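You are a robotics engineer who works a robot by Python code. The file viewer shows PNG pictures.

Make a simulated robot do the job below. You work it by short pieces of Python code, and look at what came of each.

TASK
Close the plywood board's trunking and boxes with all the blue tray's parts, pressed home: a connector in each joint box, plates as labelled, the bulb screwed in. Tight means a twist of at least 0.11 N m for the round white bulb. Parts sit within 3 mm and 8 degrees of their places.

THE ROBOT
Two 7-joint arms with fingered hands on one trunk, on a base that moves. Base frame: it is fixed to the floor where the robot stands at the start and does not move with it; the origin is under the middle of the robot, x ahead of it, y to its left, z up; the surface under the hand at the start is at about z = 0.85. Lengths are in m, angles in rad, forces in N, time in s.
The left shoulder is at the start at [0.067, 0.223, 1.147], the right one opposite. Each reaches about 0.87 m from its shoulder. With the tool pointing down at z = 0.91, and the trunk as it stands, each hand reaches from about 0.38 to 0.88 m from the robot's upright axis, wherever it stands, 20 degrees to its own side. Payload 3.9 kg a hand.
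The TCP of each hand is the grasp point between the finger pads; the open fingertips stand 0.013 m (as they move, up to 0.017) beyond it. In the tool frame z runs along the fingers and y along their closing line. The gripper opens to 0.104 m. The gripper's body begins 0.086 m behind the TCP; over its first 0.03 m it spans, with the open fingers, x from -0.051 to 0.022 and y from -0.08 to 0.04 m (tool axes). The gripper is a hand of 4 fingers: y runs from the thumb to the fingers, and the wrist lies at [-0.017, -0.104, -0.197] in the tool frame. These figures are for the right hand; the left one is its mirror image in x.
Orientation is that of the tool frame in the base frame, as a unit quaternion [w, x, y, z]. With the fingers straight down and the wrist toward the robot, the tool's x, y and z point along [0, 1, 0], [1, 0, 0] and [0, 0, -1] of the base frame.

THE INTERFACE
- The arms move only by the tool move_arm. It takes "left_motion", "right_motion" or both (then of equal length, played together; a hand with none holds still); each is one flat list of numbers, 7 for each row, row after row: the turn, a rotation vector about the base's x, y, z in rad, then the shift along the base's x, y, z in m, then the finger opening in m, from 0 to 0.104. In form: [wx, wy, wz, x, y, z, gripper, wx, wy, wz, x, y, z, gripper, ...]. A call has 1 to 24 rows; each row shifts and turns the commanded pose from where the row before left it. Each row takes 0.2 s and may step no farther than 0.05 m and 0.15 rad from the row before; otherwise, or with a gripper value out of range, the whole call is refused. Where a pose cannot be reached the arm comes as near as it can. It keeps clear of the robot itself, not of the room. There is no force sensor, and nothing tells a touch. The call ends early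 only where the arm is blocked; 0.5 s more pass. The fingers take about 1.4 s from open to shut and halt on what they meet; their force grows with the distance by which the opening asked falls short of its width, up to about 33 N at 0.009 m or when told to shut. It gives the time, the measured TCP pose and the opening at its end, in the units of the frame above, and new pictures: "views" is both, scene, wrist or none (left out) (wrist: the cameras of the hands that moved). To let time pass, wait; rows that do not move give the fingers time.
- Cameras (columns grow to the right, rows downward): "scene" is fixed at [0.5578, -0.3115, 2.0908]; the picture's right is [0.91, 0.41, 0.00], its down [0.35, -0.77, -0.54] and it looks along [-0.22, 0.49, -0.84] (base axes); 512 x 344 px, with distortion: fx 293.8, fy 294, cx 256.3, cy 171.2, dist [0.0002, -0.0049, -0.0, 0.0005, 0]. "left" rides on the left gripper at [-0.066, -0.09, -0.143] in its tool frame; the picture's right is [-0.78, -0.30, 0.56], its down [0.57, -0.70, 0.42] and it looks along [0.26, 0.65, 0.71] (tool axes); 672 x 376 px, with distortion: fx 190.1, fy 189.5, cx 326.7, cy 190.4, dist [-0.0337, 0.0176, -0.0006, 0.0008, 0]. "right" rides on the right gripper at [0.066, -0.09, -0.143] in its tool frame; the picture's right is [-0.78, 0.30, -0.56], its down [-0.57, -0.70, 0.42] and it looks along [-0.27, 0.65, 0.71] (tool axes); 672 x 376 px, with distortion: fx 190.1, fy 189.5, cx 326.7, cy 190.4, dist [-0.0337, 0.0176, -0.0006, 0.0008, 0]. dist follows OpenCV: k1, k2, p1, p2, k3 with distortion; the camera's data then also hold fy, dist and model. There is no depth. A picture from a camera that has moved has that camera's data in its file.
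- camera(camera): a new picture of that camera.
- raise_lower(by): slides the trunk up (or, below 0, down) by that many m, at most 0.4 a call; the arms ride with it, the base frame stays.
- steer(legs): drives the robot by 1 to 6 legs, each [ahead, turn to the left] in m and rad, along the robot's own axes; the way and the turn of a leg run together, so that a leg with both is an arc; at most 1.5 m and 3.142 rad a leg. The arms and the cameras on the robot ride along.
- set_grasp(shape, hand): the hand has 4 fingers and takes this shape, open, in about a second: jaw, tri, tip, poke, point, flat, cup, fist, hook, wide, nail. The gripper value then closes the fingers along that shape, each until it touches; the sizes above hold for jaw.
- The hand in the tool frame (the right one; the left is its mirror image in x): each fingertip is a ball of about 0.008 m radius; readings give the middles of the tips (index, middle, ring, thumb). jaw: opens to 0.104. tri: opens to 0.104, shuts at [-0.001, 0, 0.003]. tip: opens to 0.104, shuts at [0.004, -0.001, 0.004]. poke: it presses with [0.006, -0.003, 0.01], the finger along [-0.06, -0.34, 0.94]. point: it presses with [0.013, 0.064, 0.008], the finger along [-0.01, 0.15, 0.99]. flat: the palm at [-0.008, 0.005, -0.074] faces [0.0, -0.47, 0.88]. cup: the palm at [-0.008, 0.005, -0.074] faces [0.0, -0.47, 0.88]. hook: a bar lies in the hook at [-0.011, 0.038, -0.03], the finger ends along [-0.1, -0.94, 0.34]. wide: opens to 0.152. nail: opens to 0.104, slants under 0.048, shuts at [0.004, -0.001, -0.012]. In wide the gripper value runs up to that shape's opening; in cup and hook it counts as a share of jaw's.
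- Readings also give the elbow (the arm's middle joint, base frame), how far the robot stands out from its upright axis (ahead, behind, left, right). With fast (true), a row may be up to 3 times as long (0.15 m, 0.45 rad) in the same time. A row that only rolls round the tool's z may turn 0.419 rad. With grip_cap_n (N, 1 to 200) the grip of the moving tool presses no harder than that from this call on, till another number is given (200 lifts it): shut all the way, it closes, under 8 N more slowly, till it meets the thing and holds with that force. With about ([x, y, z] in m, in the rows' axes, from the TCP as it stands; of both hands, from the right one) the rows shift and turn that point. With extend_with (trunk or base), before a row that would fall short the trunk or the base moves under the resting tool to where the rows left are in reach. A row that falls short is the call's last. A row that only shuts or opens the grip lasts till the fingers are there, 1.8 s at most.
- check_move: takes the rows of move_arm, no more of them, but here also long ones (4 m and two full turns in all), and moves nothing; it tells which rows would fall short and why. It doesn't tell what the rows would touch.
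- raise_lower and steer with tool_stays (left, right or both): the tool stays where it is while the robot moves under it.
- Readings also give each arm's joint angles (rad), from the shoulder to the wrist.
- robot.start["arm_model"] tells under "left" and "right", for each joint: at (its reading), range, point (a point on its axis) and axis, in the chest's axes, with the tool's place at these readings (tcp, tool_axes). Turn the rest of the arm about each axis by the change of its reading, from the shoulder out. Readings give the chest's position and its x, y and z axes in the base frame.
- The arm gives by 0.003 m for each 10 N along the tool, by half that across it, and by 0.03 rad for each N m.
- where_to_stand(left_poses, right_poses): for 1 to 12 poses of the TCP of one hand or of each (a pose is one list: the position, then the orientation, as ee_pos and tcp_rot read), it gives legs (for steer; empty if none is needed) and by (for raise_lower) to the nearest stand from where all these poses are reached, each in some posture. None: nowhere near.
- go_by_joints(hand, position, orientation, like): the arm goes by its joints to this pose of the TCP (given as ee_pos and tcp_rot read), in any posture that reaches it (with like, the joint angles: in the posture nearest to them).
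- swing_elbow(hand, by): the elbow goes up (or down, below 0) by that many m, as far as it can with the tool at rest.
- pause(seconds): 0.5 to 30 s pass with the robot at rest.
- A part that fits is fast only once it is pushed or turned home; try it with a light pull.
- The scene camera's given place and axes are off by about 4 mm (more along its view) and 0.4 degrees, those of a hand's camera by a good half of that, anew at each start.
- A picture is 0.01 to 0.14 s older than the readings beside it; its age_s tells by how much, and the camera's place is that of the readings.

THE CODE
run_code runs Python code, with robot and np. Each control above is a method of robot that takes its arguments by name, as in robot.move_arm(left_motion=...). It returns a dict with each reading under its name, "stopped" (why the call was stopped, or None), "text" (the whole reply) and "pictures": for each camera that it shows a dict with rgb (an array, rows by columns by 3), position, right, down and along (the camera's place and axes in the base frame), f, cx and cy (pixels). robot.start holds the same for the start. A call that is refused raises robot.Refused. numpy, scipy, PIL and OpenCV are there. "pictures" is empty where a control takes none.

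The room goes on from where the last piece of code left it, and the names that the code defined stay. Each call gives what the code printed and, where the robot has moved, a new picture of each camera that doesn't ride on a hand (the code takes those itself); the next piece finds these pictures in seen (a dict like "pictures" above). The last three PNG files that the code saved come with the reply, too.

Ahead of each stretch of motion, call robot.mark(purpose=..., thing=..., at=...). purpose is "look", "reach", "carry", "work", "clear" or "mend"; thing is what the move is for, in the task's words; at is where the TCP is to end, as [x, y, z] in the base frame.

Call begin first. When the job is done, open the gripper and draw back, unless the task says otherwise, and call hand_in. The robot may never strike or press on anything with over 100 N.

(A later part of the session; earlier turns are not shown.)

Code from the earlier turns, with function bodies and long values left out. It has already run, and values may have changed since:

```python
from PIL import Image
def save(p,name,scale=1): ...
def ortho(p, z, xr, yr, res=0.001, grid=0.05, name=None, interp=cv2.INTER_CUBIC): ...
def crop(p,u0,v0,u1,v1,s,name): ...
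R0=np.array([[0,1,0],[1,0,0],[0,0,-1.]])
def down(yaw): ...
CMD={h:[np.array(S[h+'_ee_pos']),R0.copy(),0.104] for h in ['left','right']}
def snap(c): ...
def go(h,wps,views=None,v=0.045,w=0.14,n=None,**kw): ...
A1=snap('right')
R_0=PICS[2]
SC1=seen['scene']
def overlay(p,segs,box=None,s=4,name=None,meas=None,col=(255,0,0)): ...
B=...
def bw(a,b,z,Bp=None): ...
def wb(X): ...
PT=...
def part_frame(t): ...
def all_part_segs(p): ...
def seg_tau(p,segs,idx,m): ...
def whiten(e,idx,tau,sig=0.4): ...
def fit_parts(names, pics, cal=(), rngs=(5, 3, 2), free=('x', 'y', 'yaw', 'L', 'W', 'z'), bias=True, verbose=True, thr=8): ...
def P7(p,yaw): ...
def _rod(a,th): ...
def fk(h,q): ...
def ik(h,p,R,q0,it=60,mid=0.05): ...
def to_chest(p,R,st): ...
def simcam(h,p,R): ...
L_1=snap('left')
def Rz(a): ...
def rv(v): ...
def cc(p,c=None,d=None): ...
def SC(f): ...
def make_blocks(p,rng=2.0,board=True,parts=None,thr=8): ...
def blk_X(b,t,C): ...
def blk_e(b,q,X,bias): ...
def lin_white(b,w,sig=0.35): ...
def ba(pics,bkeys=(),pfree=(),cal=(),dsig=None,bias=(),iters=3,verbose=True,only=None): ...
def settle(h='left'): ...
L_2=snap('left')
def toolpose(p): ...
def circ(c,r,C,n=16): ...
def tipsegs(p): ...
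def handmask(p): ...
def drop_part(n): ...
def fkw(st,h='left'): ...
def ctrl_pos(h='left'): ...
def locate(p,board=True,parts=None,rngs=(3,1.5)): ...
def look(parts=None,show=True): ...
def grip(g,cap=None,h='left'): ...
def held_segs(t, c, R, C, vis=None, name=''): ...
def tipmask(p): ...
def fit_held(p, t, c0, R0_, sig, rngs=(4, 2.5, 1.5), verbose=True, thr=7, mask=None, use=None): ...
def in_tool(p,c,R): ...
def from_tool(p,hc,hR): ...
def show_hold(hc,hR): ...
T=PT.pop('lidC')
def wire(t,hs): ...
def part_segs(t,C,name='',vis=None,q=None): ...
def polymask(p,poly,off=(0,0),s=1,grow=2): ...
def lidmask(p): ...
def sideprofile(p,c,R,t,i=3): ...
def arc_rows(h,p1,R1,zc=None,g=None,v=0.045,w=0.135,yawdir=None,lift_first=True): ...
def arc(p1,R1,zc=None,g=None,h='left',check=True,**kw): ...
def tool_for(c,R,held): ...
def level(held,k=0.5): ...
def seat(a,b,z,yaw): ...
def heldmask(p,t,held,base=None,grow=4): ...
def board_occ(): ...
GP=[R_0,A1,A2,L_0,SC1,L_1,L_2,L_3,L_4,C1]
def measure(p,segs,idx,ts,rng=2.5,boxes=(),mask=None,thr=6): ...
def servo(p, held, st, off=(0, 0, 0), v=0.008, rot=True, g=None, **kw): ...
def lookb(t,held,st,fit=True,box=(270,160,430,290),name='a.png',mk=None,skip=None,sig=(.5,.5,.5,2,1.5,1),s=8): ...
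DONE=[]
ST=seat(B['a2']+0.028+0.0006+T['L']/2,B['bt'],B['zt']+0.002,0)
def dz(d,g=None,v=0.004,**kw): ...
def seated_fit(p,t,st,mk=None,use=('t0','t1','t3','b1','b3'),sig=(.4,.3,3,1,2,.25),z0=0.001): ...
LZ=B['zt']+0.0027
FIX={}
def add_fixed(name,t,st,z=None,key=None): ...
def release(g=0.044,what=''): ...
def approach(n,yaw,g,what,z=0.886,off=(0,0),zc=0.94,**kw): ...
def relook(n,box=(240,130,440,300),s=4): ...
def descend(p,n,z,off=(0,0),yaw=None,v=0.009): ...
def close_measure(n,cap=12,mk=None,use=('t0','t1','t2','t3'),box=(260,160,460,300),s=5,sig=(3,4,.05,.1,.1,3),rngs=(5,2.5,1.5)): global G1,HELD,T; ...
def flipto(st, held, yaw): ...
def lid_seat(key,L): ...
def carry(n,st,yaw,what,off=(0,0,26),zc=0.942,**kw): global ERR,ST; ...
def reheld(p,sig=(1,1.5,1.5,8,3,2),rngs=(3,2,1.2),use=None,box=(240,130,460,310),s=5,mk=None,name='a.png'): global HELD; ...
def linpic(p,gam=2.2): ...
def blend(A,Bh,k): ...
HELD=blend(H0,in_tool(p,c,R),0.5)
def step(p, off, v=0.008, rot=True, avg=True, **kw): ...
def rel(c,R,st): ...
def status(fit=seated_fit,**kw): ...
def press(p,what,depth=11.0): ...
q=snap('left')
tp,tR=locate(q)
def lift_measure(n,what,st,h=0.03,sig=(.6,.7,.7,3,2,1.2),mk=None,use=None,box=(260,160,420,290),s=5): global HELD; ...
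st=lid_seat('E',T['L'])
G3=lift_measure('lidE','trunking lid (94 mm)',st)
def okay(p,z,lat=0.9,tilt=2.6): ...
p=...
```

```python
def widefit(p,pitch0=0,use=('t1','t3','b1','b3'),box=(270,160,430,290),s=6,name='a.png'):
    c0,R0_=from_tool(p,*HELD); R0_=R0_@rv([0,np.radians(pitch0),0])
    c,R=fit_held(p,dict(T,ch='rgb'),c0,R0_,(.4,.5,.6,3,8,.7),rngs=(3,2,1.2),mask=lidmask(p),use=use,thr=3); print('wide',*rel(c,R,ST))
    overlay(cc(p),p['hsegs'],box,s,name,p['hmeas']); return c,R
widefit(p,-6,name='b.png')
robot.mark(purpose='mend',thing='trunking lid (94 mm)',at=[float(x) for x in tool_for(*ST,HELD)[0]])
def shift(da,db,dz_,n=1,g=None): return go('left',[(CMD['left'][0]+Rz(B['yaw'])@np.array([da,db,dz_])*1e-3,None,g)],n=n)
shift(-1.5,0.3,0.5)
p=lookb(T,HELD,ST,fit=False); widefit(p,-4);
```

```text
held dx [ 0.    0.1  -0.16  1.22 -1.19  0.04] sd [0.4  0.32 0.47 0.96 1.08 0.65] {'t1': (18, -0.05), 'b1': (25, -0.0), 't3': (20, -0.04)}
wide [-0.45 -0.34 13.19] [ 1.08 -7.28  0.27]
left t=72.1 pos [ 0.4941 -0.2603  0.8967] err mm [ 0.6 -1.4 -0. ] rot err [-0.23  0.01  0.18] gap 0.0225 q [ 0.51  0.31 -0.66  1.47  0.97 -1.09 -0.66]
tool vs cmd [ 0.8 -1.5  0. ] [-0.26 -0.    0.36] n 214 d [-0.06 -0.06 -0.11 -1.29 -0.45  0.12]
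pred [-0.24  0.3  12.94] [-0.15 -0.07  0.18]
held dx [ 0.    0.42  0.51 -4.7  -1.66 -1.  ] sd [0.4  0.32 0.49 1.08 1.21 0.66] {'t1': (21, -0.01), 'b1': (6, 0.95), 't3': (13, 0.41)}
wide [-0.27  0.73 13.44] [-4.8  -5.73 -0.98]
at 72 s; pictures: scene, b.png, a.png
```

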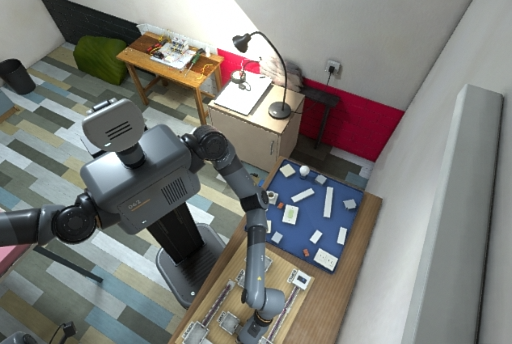

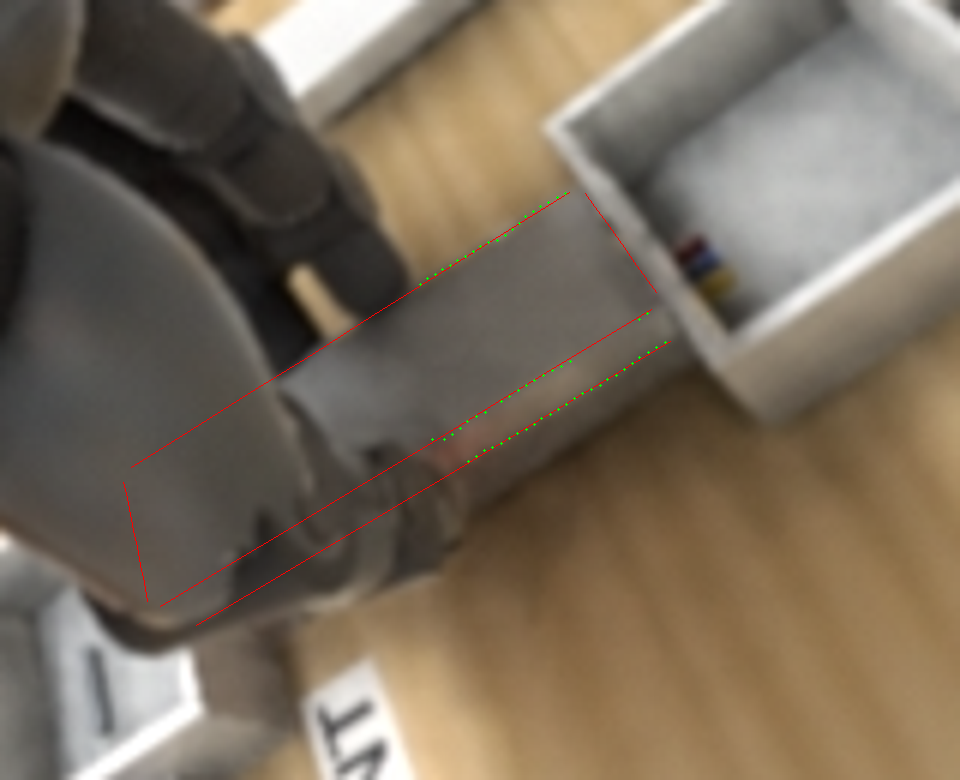

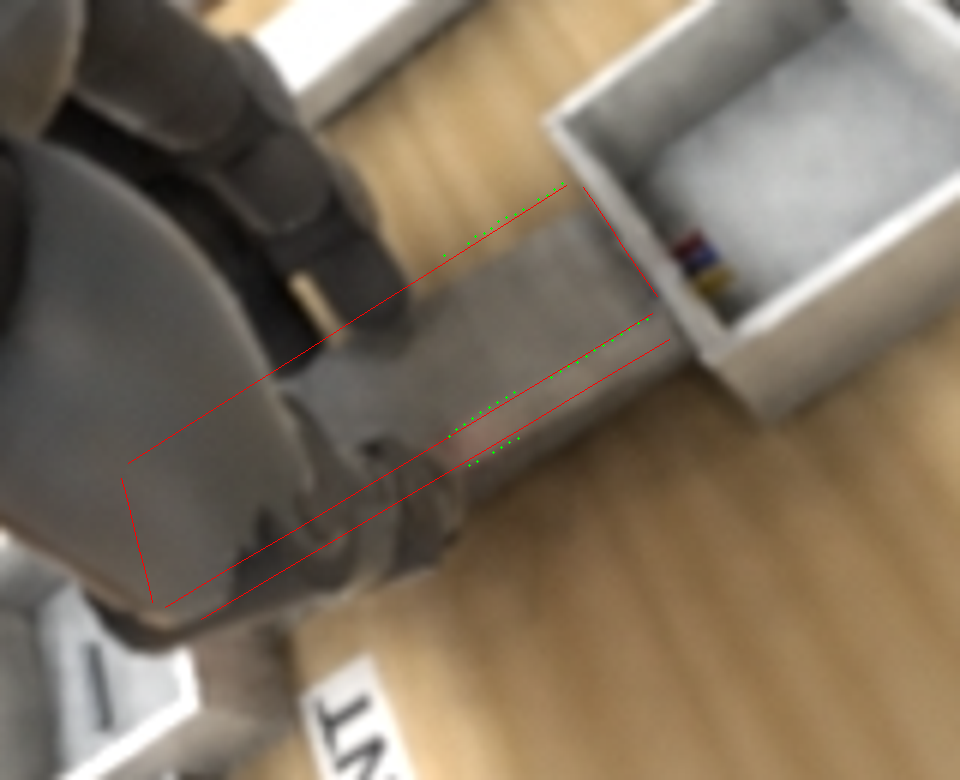

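```python
settle(); p=lookb(T,HELD,ST,fit=False); print(np.round(p['tips']*1e3,1))
def wirebox(t,c,R):
    L,W,h=t['L'],t['W'],t['h'];cs=np.array([[L,-W,0],[L,W,0],[-L,W,0],[-L,-W,0]])/2;s=[]
    for i in range(4):
        a,b=cs[i],cs[(i+1)%4];o=np.array([0,0,-h]); s+=[(c+R@a,c+R@b),(c+R@a,c+R@(a+o)),(c+R@(a+o),c+R@(b+o))]
    return s
def enh(p,g=0.6):
    q=dict(p); q['rgb']=(255*(np.asarray(p['rgb'])/255.)**g).astype(np.uint8); return q
a=overlay(cc(enh(p)),wirebox(T,*ST),(260,160,420,300),6); b=crop(enh(p),260,160,420,300,6,None)
Image.fromarray(np.hstack([np.array(a),np.array(b)])).save('a.png')
crop(snap('scene'),215,290,295,344,10,'b.png');
```

```text
left t=72.6 pos [ 0.4939 -0.2599  0.8967] err mm [ 0.4 -1.  -0. ] rot err [0.01 0.1  0.07] gap 0.0216 q [ 0.51  0.31 -0.66  1.47  0.97 -1.09 -0.66]
tool vs cmd [ 0.6 -1.1  0. ] [-0.22  0.04  0.32] n 215 d [-0.06 -0.05 -0.12 -1.34 -0.43  0.14]
pred [-0.5   0.61 12.93] [-0.11 -0.02  0.14]
[[ -8.   16.3   2.4]
 [ 11.2  19.3   5.1]
 [ 30.   -4.4 -64.3]
 [ -0.7 -18.4   1.9]]
at 73 s; pictures: scene, a.png, b.png
```

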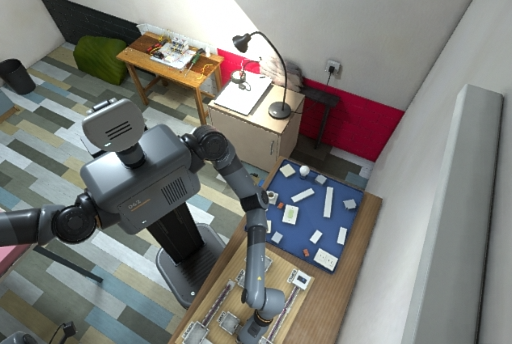

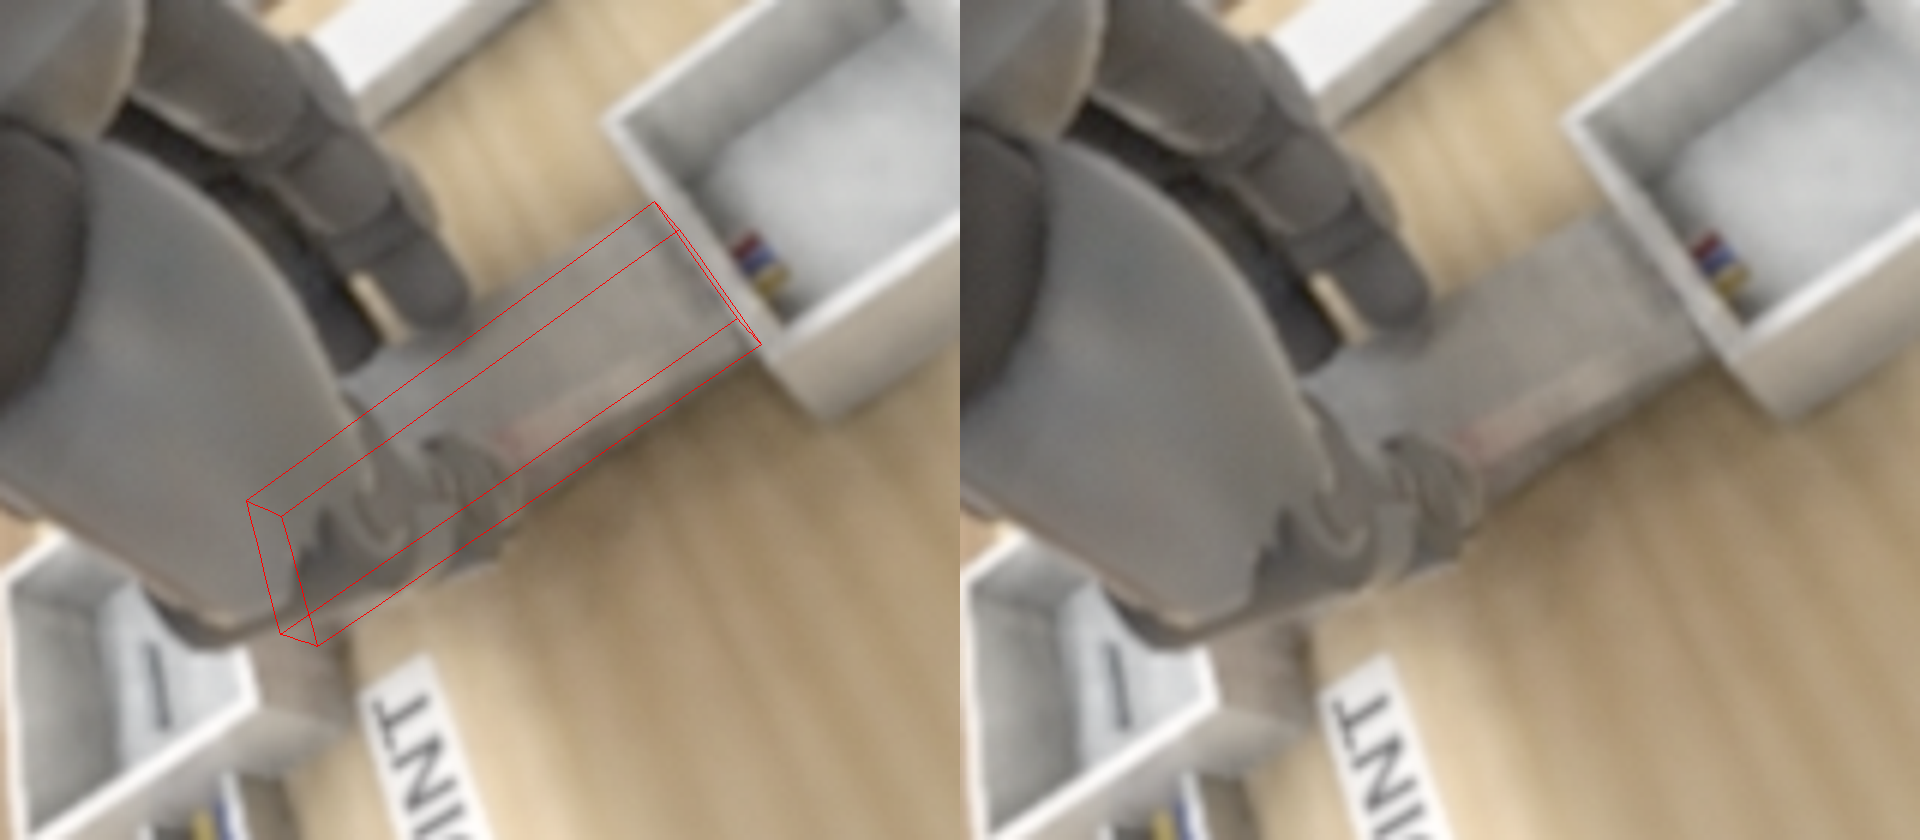

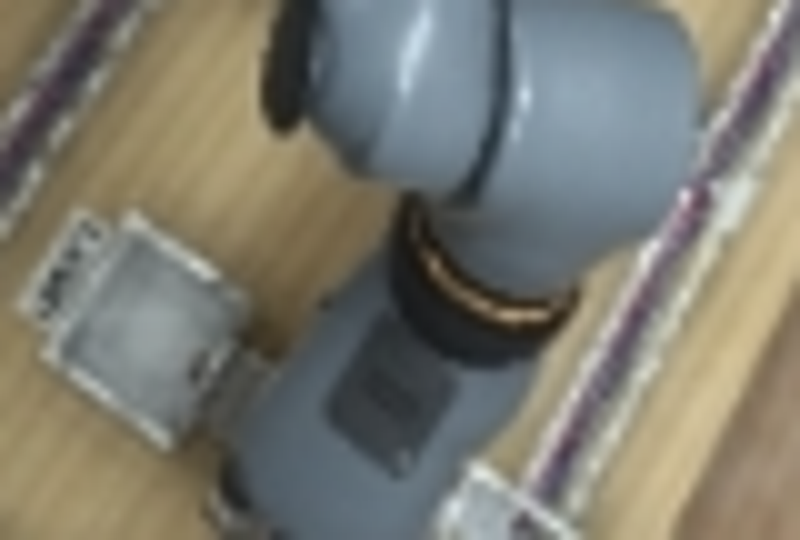

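```python
shift(-2.0,-0.4,-1.0)
p=lookb(T,HELD,ST,fit=False); print(np.round(p['tips']*1e3,1))
a=overlay(cc(enh(p)),wirebox(T,*ST),(260,160,420,300),5); b=crop(enh(p),260,160,420,300,5,None)
Image.fromarray(np.hstack([np.array(a),np.array(b)])).save('a.png')
```

```text
left t=73.3 pos [ 0.4915 -0.2596  0.896 ] err mm [ 0.  -0.6  0.3] rot err [-0.11  0.11  0.07] gap 0.0216 q [ 0.5   0.31 -0.66  1.48  0.96 -1.09 -0.65]
tool vs cmd [ 1.1 -0.7  0.2] [-0.23  0.09  0.34] n 216 d [-0.11 -0.07 -0.1  -0.97  0.07 -0.05]
pred [-2.06  0.65 12.09] [-0.13  0.03  0.16]
[[ -8.   16.3   2.4]
 [ 11.2  19.3   5.1]
 [ 30.   -4.4 -64.3]
 [ -0.5 -18.4   1.7]]
at 73 s; pictures: scene, a.png
```

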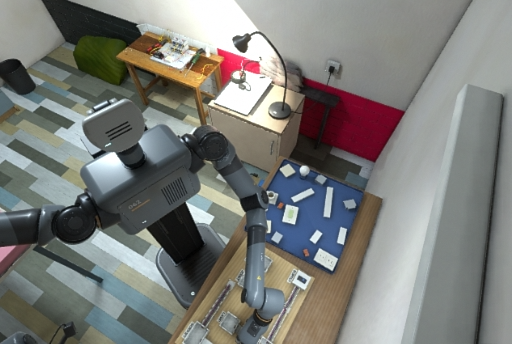

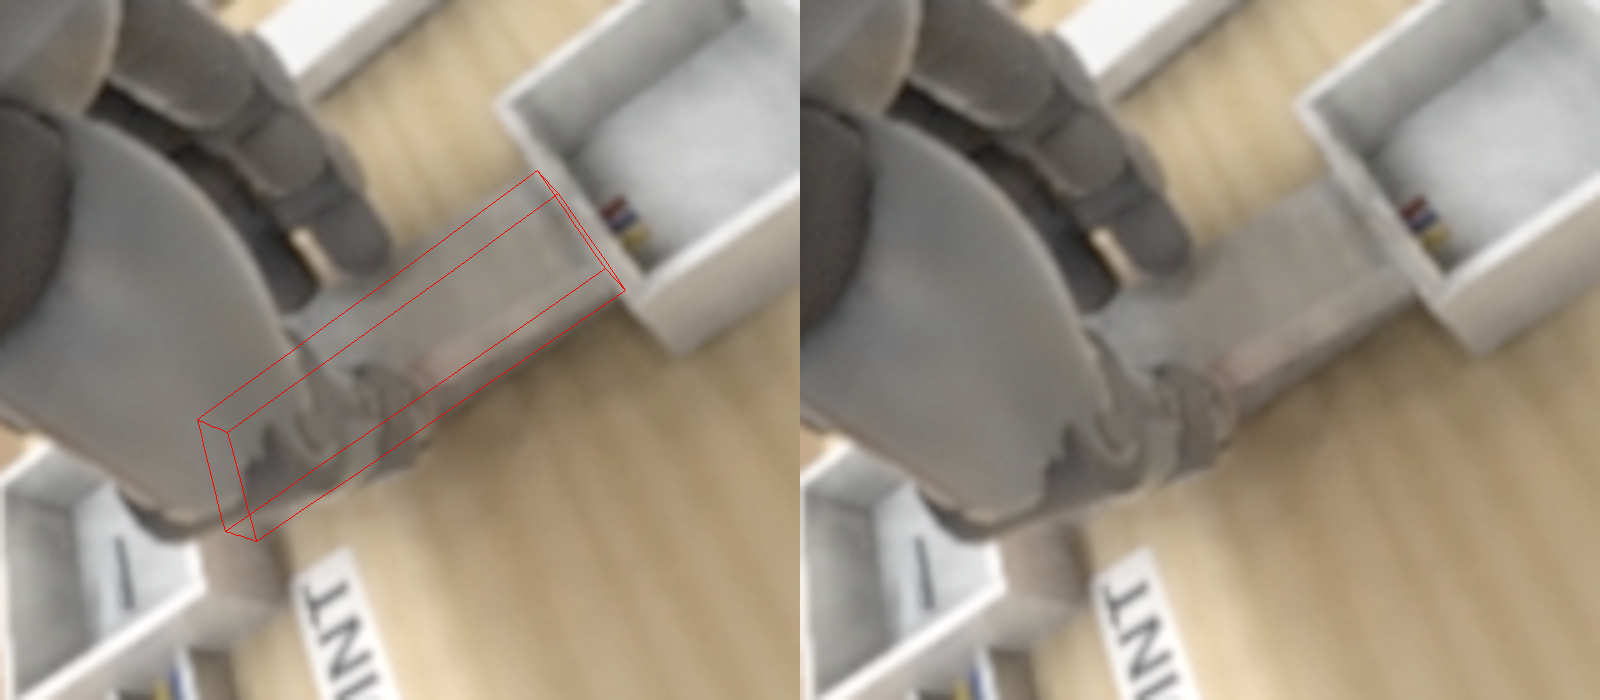

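```python
def both(p,box=(260,160,420,300),s=5,name='a.png',t=None,st=None):
    a=overlay(cc(enh(p)),wirebox(t or T,*(st or ST)),box,s); b=crop(enh(p),*box,s,None)
    Image.fromarray(np.hstack([np.array(a),np.array(b)])).save(name)
shift(0,0,-4.0,n=2)
p=lookb(T,HELD,ST,fit=False); print(np.round(p['tips']*1e3,1)); both(p)
```

```text
left t=74.1 pos [ 0.4921 -0.2584  0.8922] err mm [0.6 0.6 0.5] rot err [-0.11  0.11  0.18] gap 0.0187 q [ 0.5   0.31 -0.66  1.47  0.96 -1.08 -0.66]
tool vs cmd [0.7 0.3 0.8] [-0.26  0.1   0.5 ] n 218 d [-0.04 -0.06 -0.08 -1.31  0.69  0.19]
pred [-2.61  1.57  8.68] [-0.16  0.03  0.32]
[[ -8.2  13.7   2.5]
 [ 11.1  18.7   5.1]
 [ 30.   -4.4 -64.3]
 [ -0.1 -15.    1.9]]
at 74 s; pictures: scene, a.png
```

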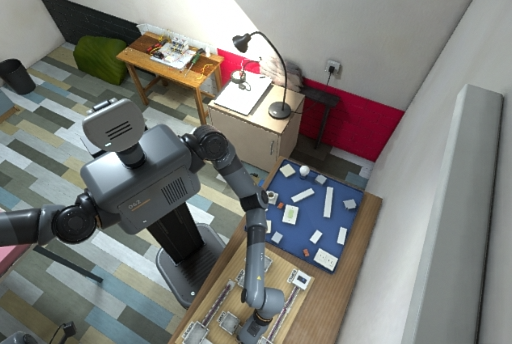

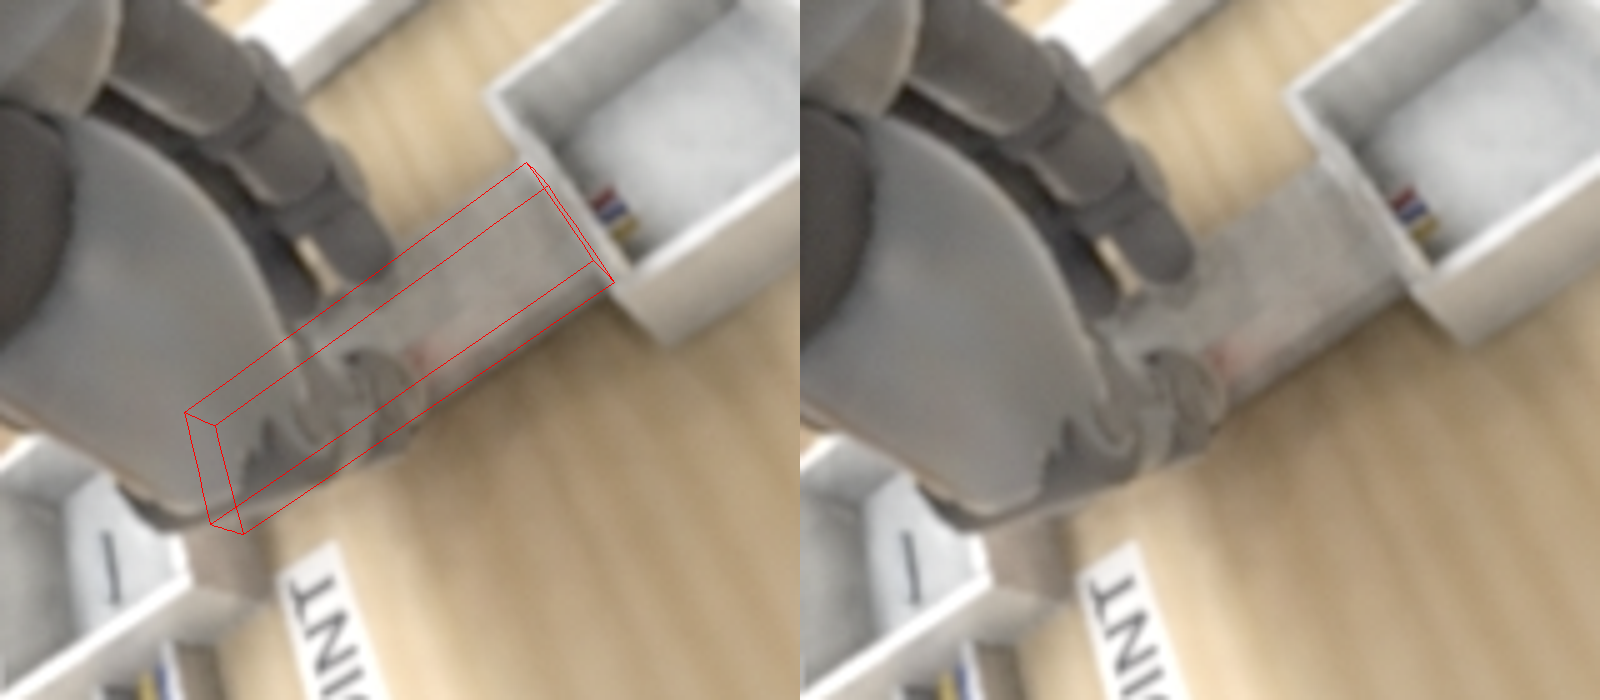

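```python
grip(0.038)
HELD=(np.array([0,-0.0008,0.0056]),HELD[1]); HELD=level(HELD,0); HELD=(HELD[0],R0@Rz(92.0 if (R0@HELD[1])[1,0]>0 else -88.0))
p=lookb(T,HELD,ST,fit=False); seated_fit(p,T,ST,z0=0.002); both(p)
```

```text
left t=75.6 pos [ 0.4898 -0.2599  0.8914] err mm [-1.7 -0.9 -0.3] rot err [-0.11  0.12  0.29] gap 0.038 q [ 0.5   0.3  -0.67  1.47  0.96 -1.08 -0.66]
tool vs cmd [-0.5 -0.3 -0.5] [-0.16  0.06  0.4 ] n 216 d [ 0.05 -0.04 -0.03 -0.41  0.82  0.37]
pred [-3.2   1.79  8.67] [-3.41  0.56 -0.97]
seatfit [0.   0.34 1.78] [-1.14  0.13 -0.07]
at 76 s; pictures: scene, a.png
```

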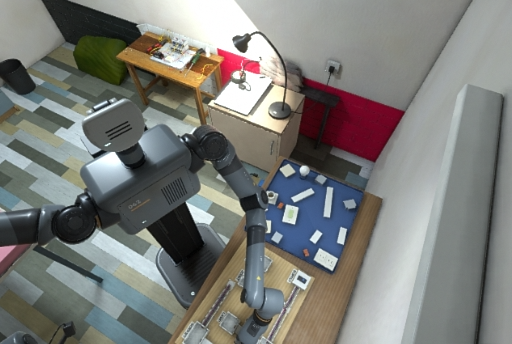

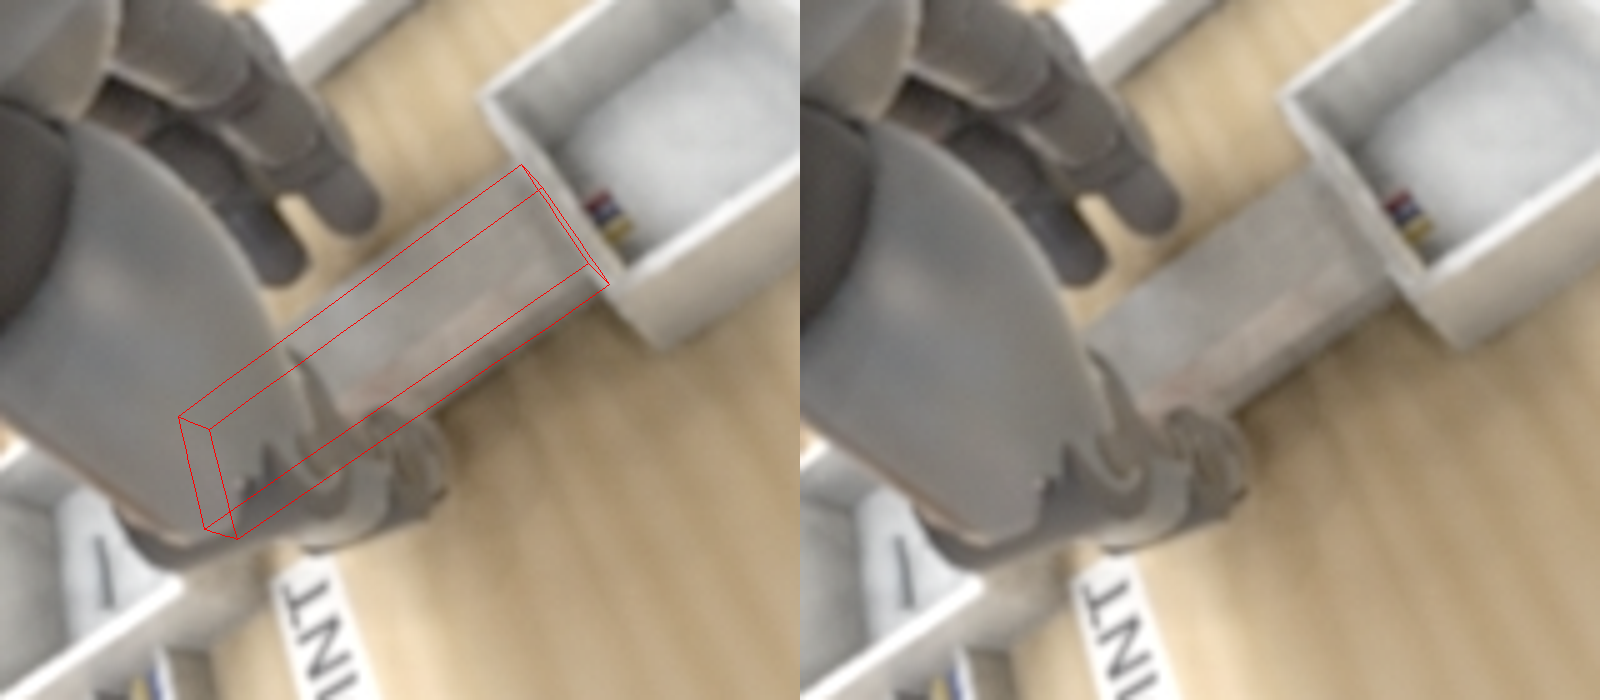

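```python
ERR=[]; HELD=(np.array([0,-0.0008,0.0052]),HELD[1])
step(p,(0,0,1.4),v=0.005); grip(0.0,12)
p,r0=status(z0=0.0015)
d=press(p,'trunking lid (94 mm)'); p,r1=status(z0=0)
if r1[0][2]<0.8:
    dz(d+3.0,v=0.004); p,r2=status(z0=0)
both(p)
```

```text
left t=76.5 pos [ 0.4939 -0.2631  0.8836] err mm [-0.4 -1.5 -0.4] rot err [-0.08 -0.21  0.14] gap 0.038 q [ 0.53  0.28 -0.7   1.42  0.91 -1.09 -0.61]
left t=77.6 pos [ 0.4935 -0.2631  0.8837] err mm [-0.8 -1.5 -0.3] rot err [-0.08 -0.21  0.02] gap 0.0248 q [ 0.53  0.29 -0.7   1.42  0.91 -1.09 -0.61]
tool vs cmd [-0.6 -0.9 -0.8] [-0.16 -0.24  0.18] n 217 d [-0.01 -0.08 -0.1  -2.12 -0.06  0.57]
pred [-0.03 -0.62  1.06] [ 0.05 -0.27 -0.22]
seatfit [-0.    0.08  0.63] [-0.44  0.28 -0.01]
left t=78.9 pos [ 0.4925 -0.2627  0.8791] err mm [-1.8 -1.1  7.1] rot err [-0.45 -0.52 -0.09] gap 0.0239 q [ 0.53  0.28 -0.7   1.4   0.91 -1.07 -0.63]
tool vs cmd [-0.8 -0.7  7.6] [-0.56 -0.51  0.2 ] n 215 d [ 0.03 -0.04 -0.08 -0.81  0.06  1.44]
pred [-0.23 -0.52 -2.6 ] [-0.31 -0.59 -0.21]
seatfit [-0.    0.02 -0.31] [-0.41 -0.03  0.  ]
left t=80.0 pos [ 0.4933 -0.2623  0.8825] err mm [-1.  -0.7 -3.5] rot err [0.06 0.01 0.02] gap 0.0229 q [ 0.53  0.29 -0.7   1.42  0.91 -1.09 -0.61]
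tool vs cmd [-0.7 -0.5 -3.8] [-0.05 -0.15  0.2 ] n 218 d [-0.08 -0.07 -0.09 -1.63  1.18 -0.  ]
pred [-0.16 -0.2   0.  ] [ 0.14 -0.16 -0.2 ]
seatfit [ 0.    0.04 -0.15] [-0.64 -0.42 -0.02]
at 80 s; pictures: scene, a.png
```

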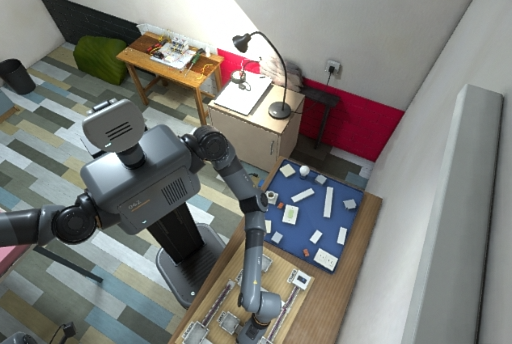

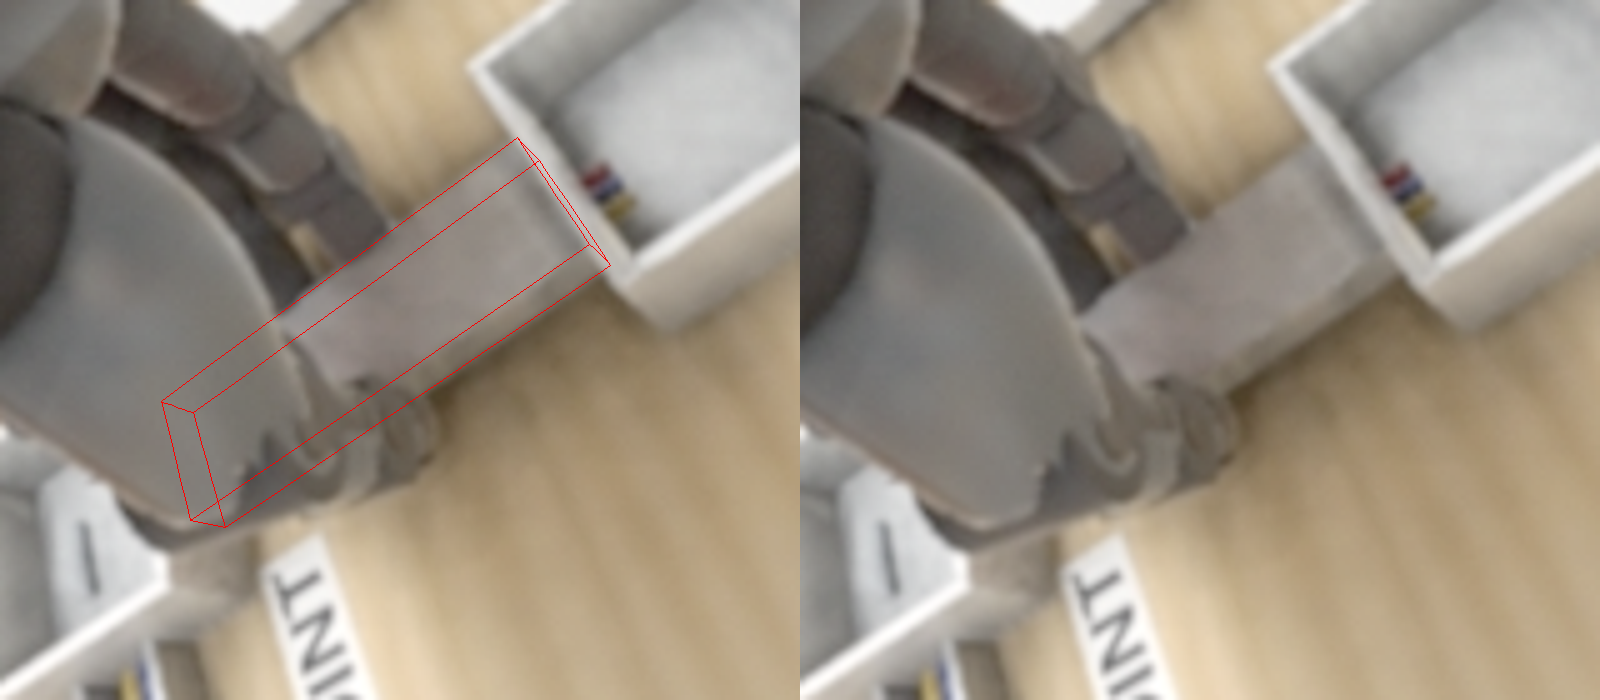

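```python
add_fixed('lidE',T,ST,LZ,'E')
x=bw(B['a1'],0.2008,0.8895)
PT['sup']=dict(x=x[0],y=x[1],z=0.890,yaw=B['yaw'],L=0.056,W=0.056,h=0.002,k='plate',ch='rgb')
for rng in(4,2,1.2):
    for pp in (R_0,A1,L_1,L_2,SC1): make_blocks(pp,rng if rng<2 else 2,parts=[k for k in PT if k!='sup']); b0=pp['blocks']; make_blocks(pp,rng,False,['sup']); pp['blocks']=b0+pp['blocks']
    ba([R_0,A1,L_1,L_2,SC1],(),('x','y','L','W','z'),only=['sup'],verbose=False)
t=PT.pop('sup'); print(wb([t['x'],t['y'],t['z']]),t['L'],t['W'],B['bt']+.0147+PT['lidA']['L']+.001+.0278); SUP=t
for pp in GP: pp['blocks']=[b for b in pp['blocks'] if b['o']!='sup']
overlay(cc(L_2),wire(t,0.028),(430,0,600,110),5,'b.png')
release(0.038,'trunking lid (94 mm)')
p=approach('lidB',PT['lidB']['yaw']-90,0.040,'trunking lid (112 mm)',off=(0,0.5))
```

```text
[0.13087096 0.20047382 0.89014925] 0.05514519124098611 0.055214837540448335 0.20084202887744565
left t=81.3 pos [ 0.4923 -0.2621  0.886 ] err mm [-2.  -0.5  0. ] rot err [-0.19 -0.2  -0.09] gap 0.037 q [ 0.53  0.29 -0.7   1.43  0.91 -1.09 -0.61]
left t=85.4 pos [0.4852 0.3726 0.8851] err mm [ 0.6  0.4 -1.9] rot err [ 0.1   0.05 -0.23] gap 0.0392 q [-0.75  0.64  0.49  1.9   1.3  -0.93 -0.76]
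lidB moved -0.3 0.1 0.2 pts 63 tool vs cmd [-0.7  0.7 -1.4] tips [[-9.1, 28.4, 4.3], [11.1, 27.9, 3.5], [0.5, -29.4, 3.2]]
at 85 s; pictures: scene, b.png, a.png
```

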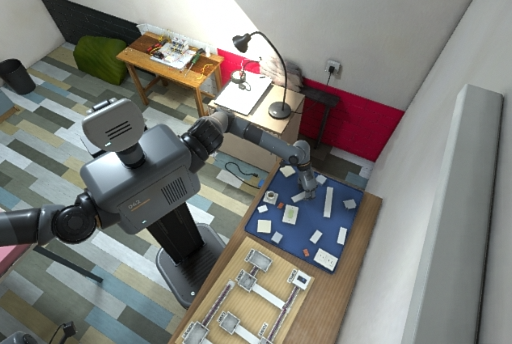

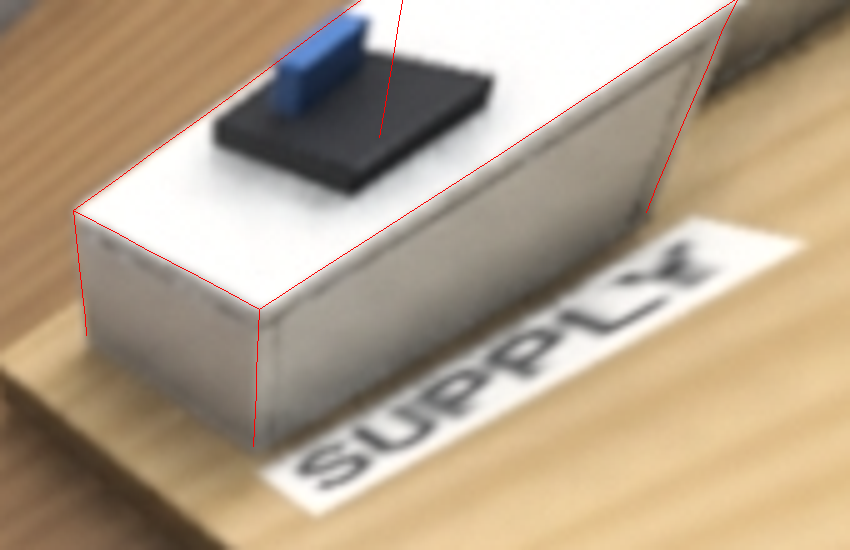

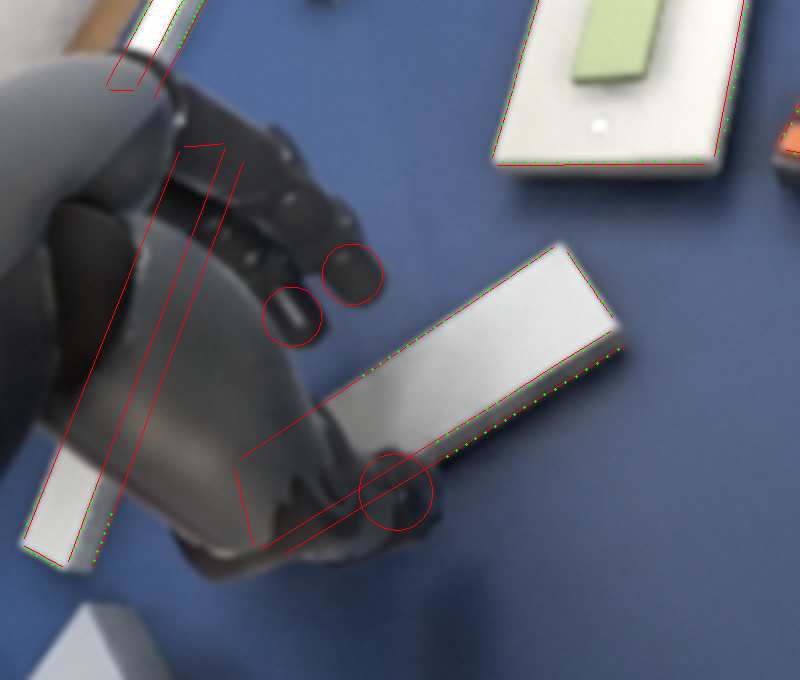

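```python
B['bsup']=0.2006
def pick_lid(p,n,key,what,off=(0,0.5)):
    global G3
    descend(p,n,0.8657,off)
    q=snap('left'); q['skip']=tuple(DONE); tp,tR=locate(q); print('at',tp.round(4))
    if tp[2]>0.8672: print('HIGH'); overlay(cc(q),all_part_segs(q)+tipsegs(q),(270,140,400,280),6,'a.png'); return False
    close_measure(n,box=(260,160,420,290))
    G3=lift_measure(n,what,lid_seat(key,T['L'])); return len(G3['hmeas'])>30
ok=pick_lid(p,'lidB','B','trunking lid (112 mm)')
if ok:
    carry('lidB',lid_seat('B',T['L']),-8,'trunking lid (112 mm)',off=(0,1.5,26))
    p=lookb(T,HELD,ST,s=5)
```

```text
left t=86.3 pos [0.4848 0.3731 0.8662] err mm [ 0.5  1.2 -0.7] rot err [ 0.1   0.05 -0.23] gap 0.0392 q [-0.72  0.63  0.46  1.86  1.29 -0.91 -0.79]
at [0.4834 0.3727 0.8669]
left t=87.6 pos [0.4844 0.3712 0.8679] err mm [ 0.1 -0.7  1. ] rot err [-0.05  0.1  -0.13] gap 0.023 q [-0.73  0.63  0.46  1.86  1.3  -0.91 -0.79]
gap 0.022 tool z 0.867 vs cmd [-1.4  0.7  0. ] tips [[-7.5, 17.9, 3.9], [11.0, 18.8, 3.5], [0.2, -21.1, 3.3]]
held dx [ 0.48  2.05 -0.    0.   -0.    0.16] sd [0.16 0.2  0.05 0.1  0.1  0.23] {'t1': (30, -0.05), 't2': (15, 0.04), 't3': (24, -0.05)}
in tool [ 0.76 -1.74  6.05] rot [-0.13  0.02  0.3 ]
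left t=89.1 pos [0.4843 0.3722 0.8947] err mm [-0.   0.3 -2.2] rot err [-0.   -0.   -0.08] gap 0.022 q [-0.76  0.65  0.51  1.93  1.3  -0.94 -0.74]
held dx [-0.18  0.02 -0.01  1.57  0.55 -0.15] sd [0.17 0.35 0.58 0.92 0.82 0.46] {'t1': (30, -0.06), 'b1': (31, 0.09), 't2': (15, 0.05), 't3': (25, -0.04)}
in tool [ 0.57 -1.76  6.05] rot [-0.68  1.59  0.14]
left t=92.8 pos [ 0.5805 -0.1876  0.909 ] err mm [-2.  -0.5 -0.6] rot err [-0.24  0.03 -0.1 ] gap 0.0 q [ 0.38  0.22 -0.7   1.48 -0.19 -1.31  1.14]
tool vs cmd [-1.1 -0.5 -0.5] [-0.14 -0.14  0.18] n 99 d [ 0.    0.   -0.05  1.01 -1.57 -0.26]
pred [-0.97  0.84 26.  ] [-0.12 -0.16  0.18]
held dx [ 0.01  0.77 -0.63  4.16 -0.56 -0.16] sd [0.5  0.3  0.43 0.85 0.98 0.67] {'t1': (30, -0.06), 't3': (27, -0.14)}
seen [-1.74  0.84 25.36] [0.43 4.   0.01]
at 93 s; pictures: scene, b.png, a.png
```

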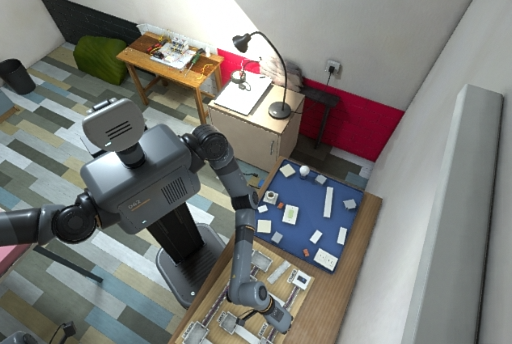

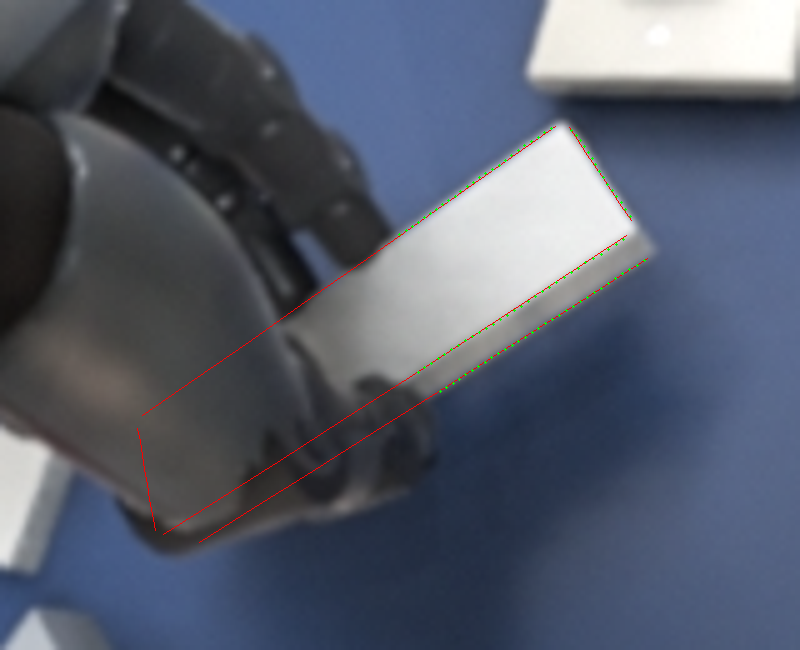

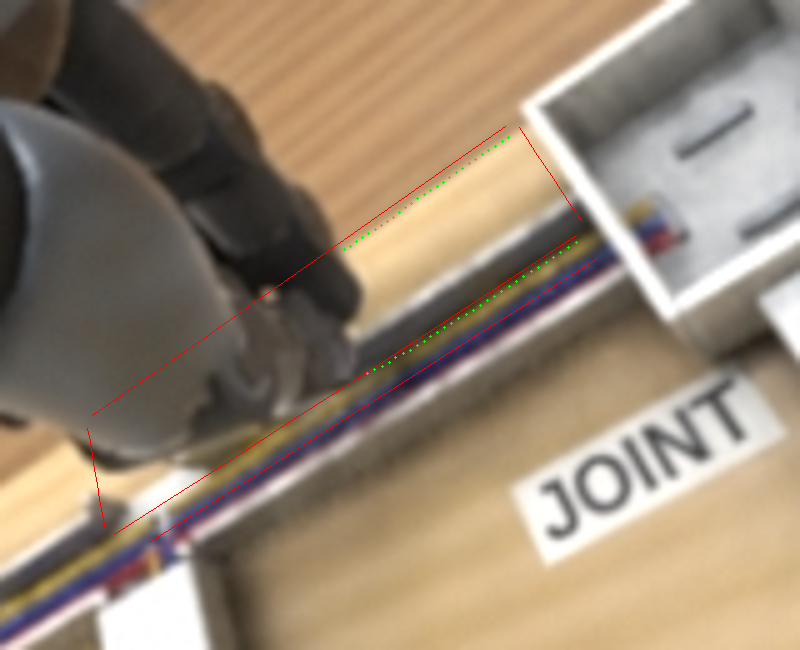

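```python
SC3=snap('scene')
ortho(cc(SC3),0.872,(0.36,0.68),(-0.16,0.12),0.0004,name='a.png')
save(p,'b.png',2)
```

```text
at 93 s; pictures: a.png, b.png
```

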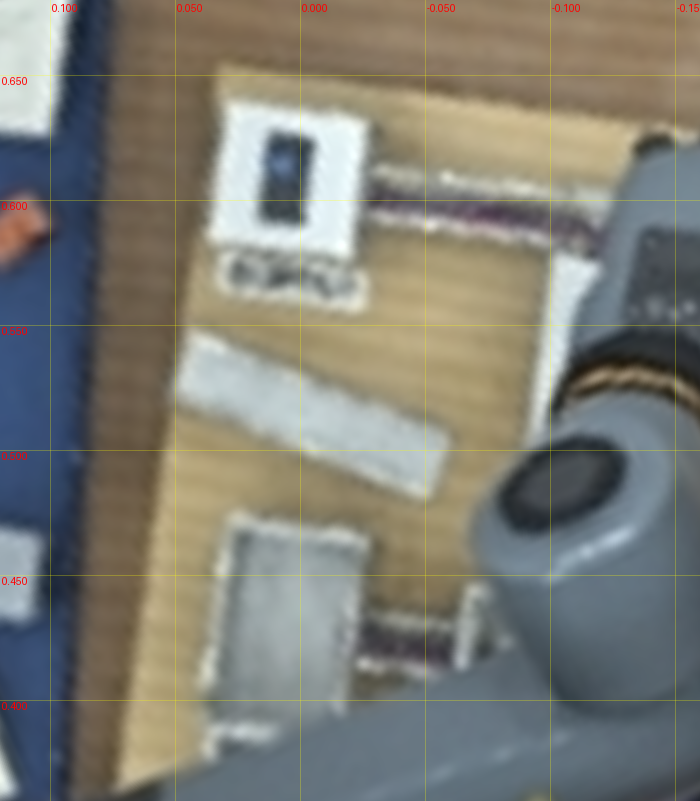

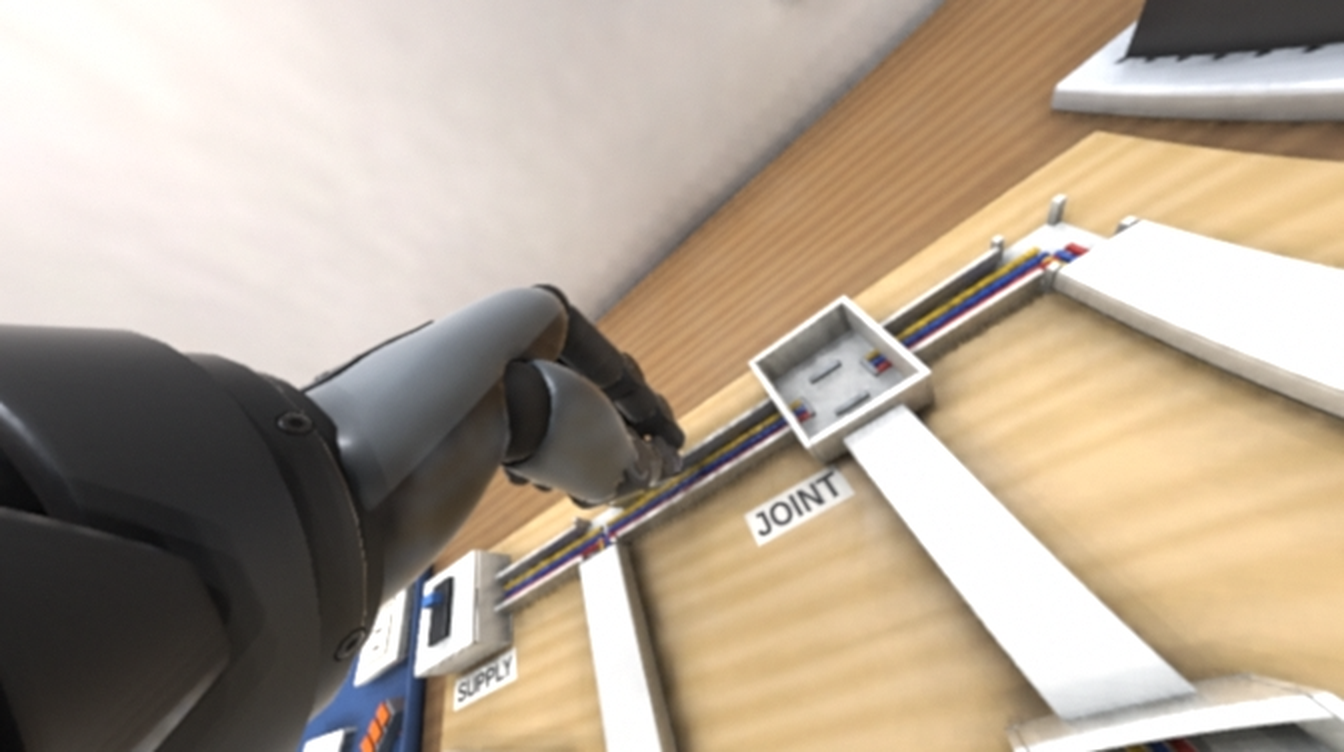

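```python
PT['lidB']=dict(T,x=0.514,y=-0.0045,z=0.872,yaw=68,ch='rgb')
robot.mark(purpose='mend',thing='dropped trunking lid (112 mm)',at=[0.514,-0.0045,0.905])
arc([0.514,-0.0045,0.912],down(-22),0.925,0.044)
p=snap('left'); p['skip']=tuple(DONE); locate(p,True,[k for k in PT if k!='lidB'])
both(p,(230,150,430,320),4,t=PT['lidB'],st=part_frame(PT['lidB']))
```

```text
left t=94.7 pos [ 0.5108 -0.0042  0.912 ] err mm [-3.2  0.3  0. ] rot err [0.41 0.   0.08] gap 0.0425 q [-0.17  0.65 -0.52  2.12 -0.   -1.14  0.83]
at 95 s; pictures: scene, a.png
```

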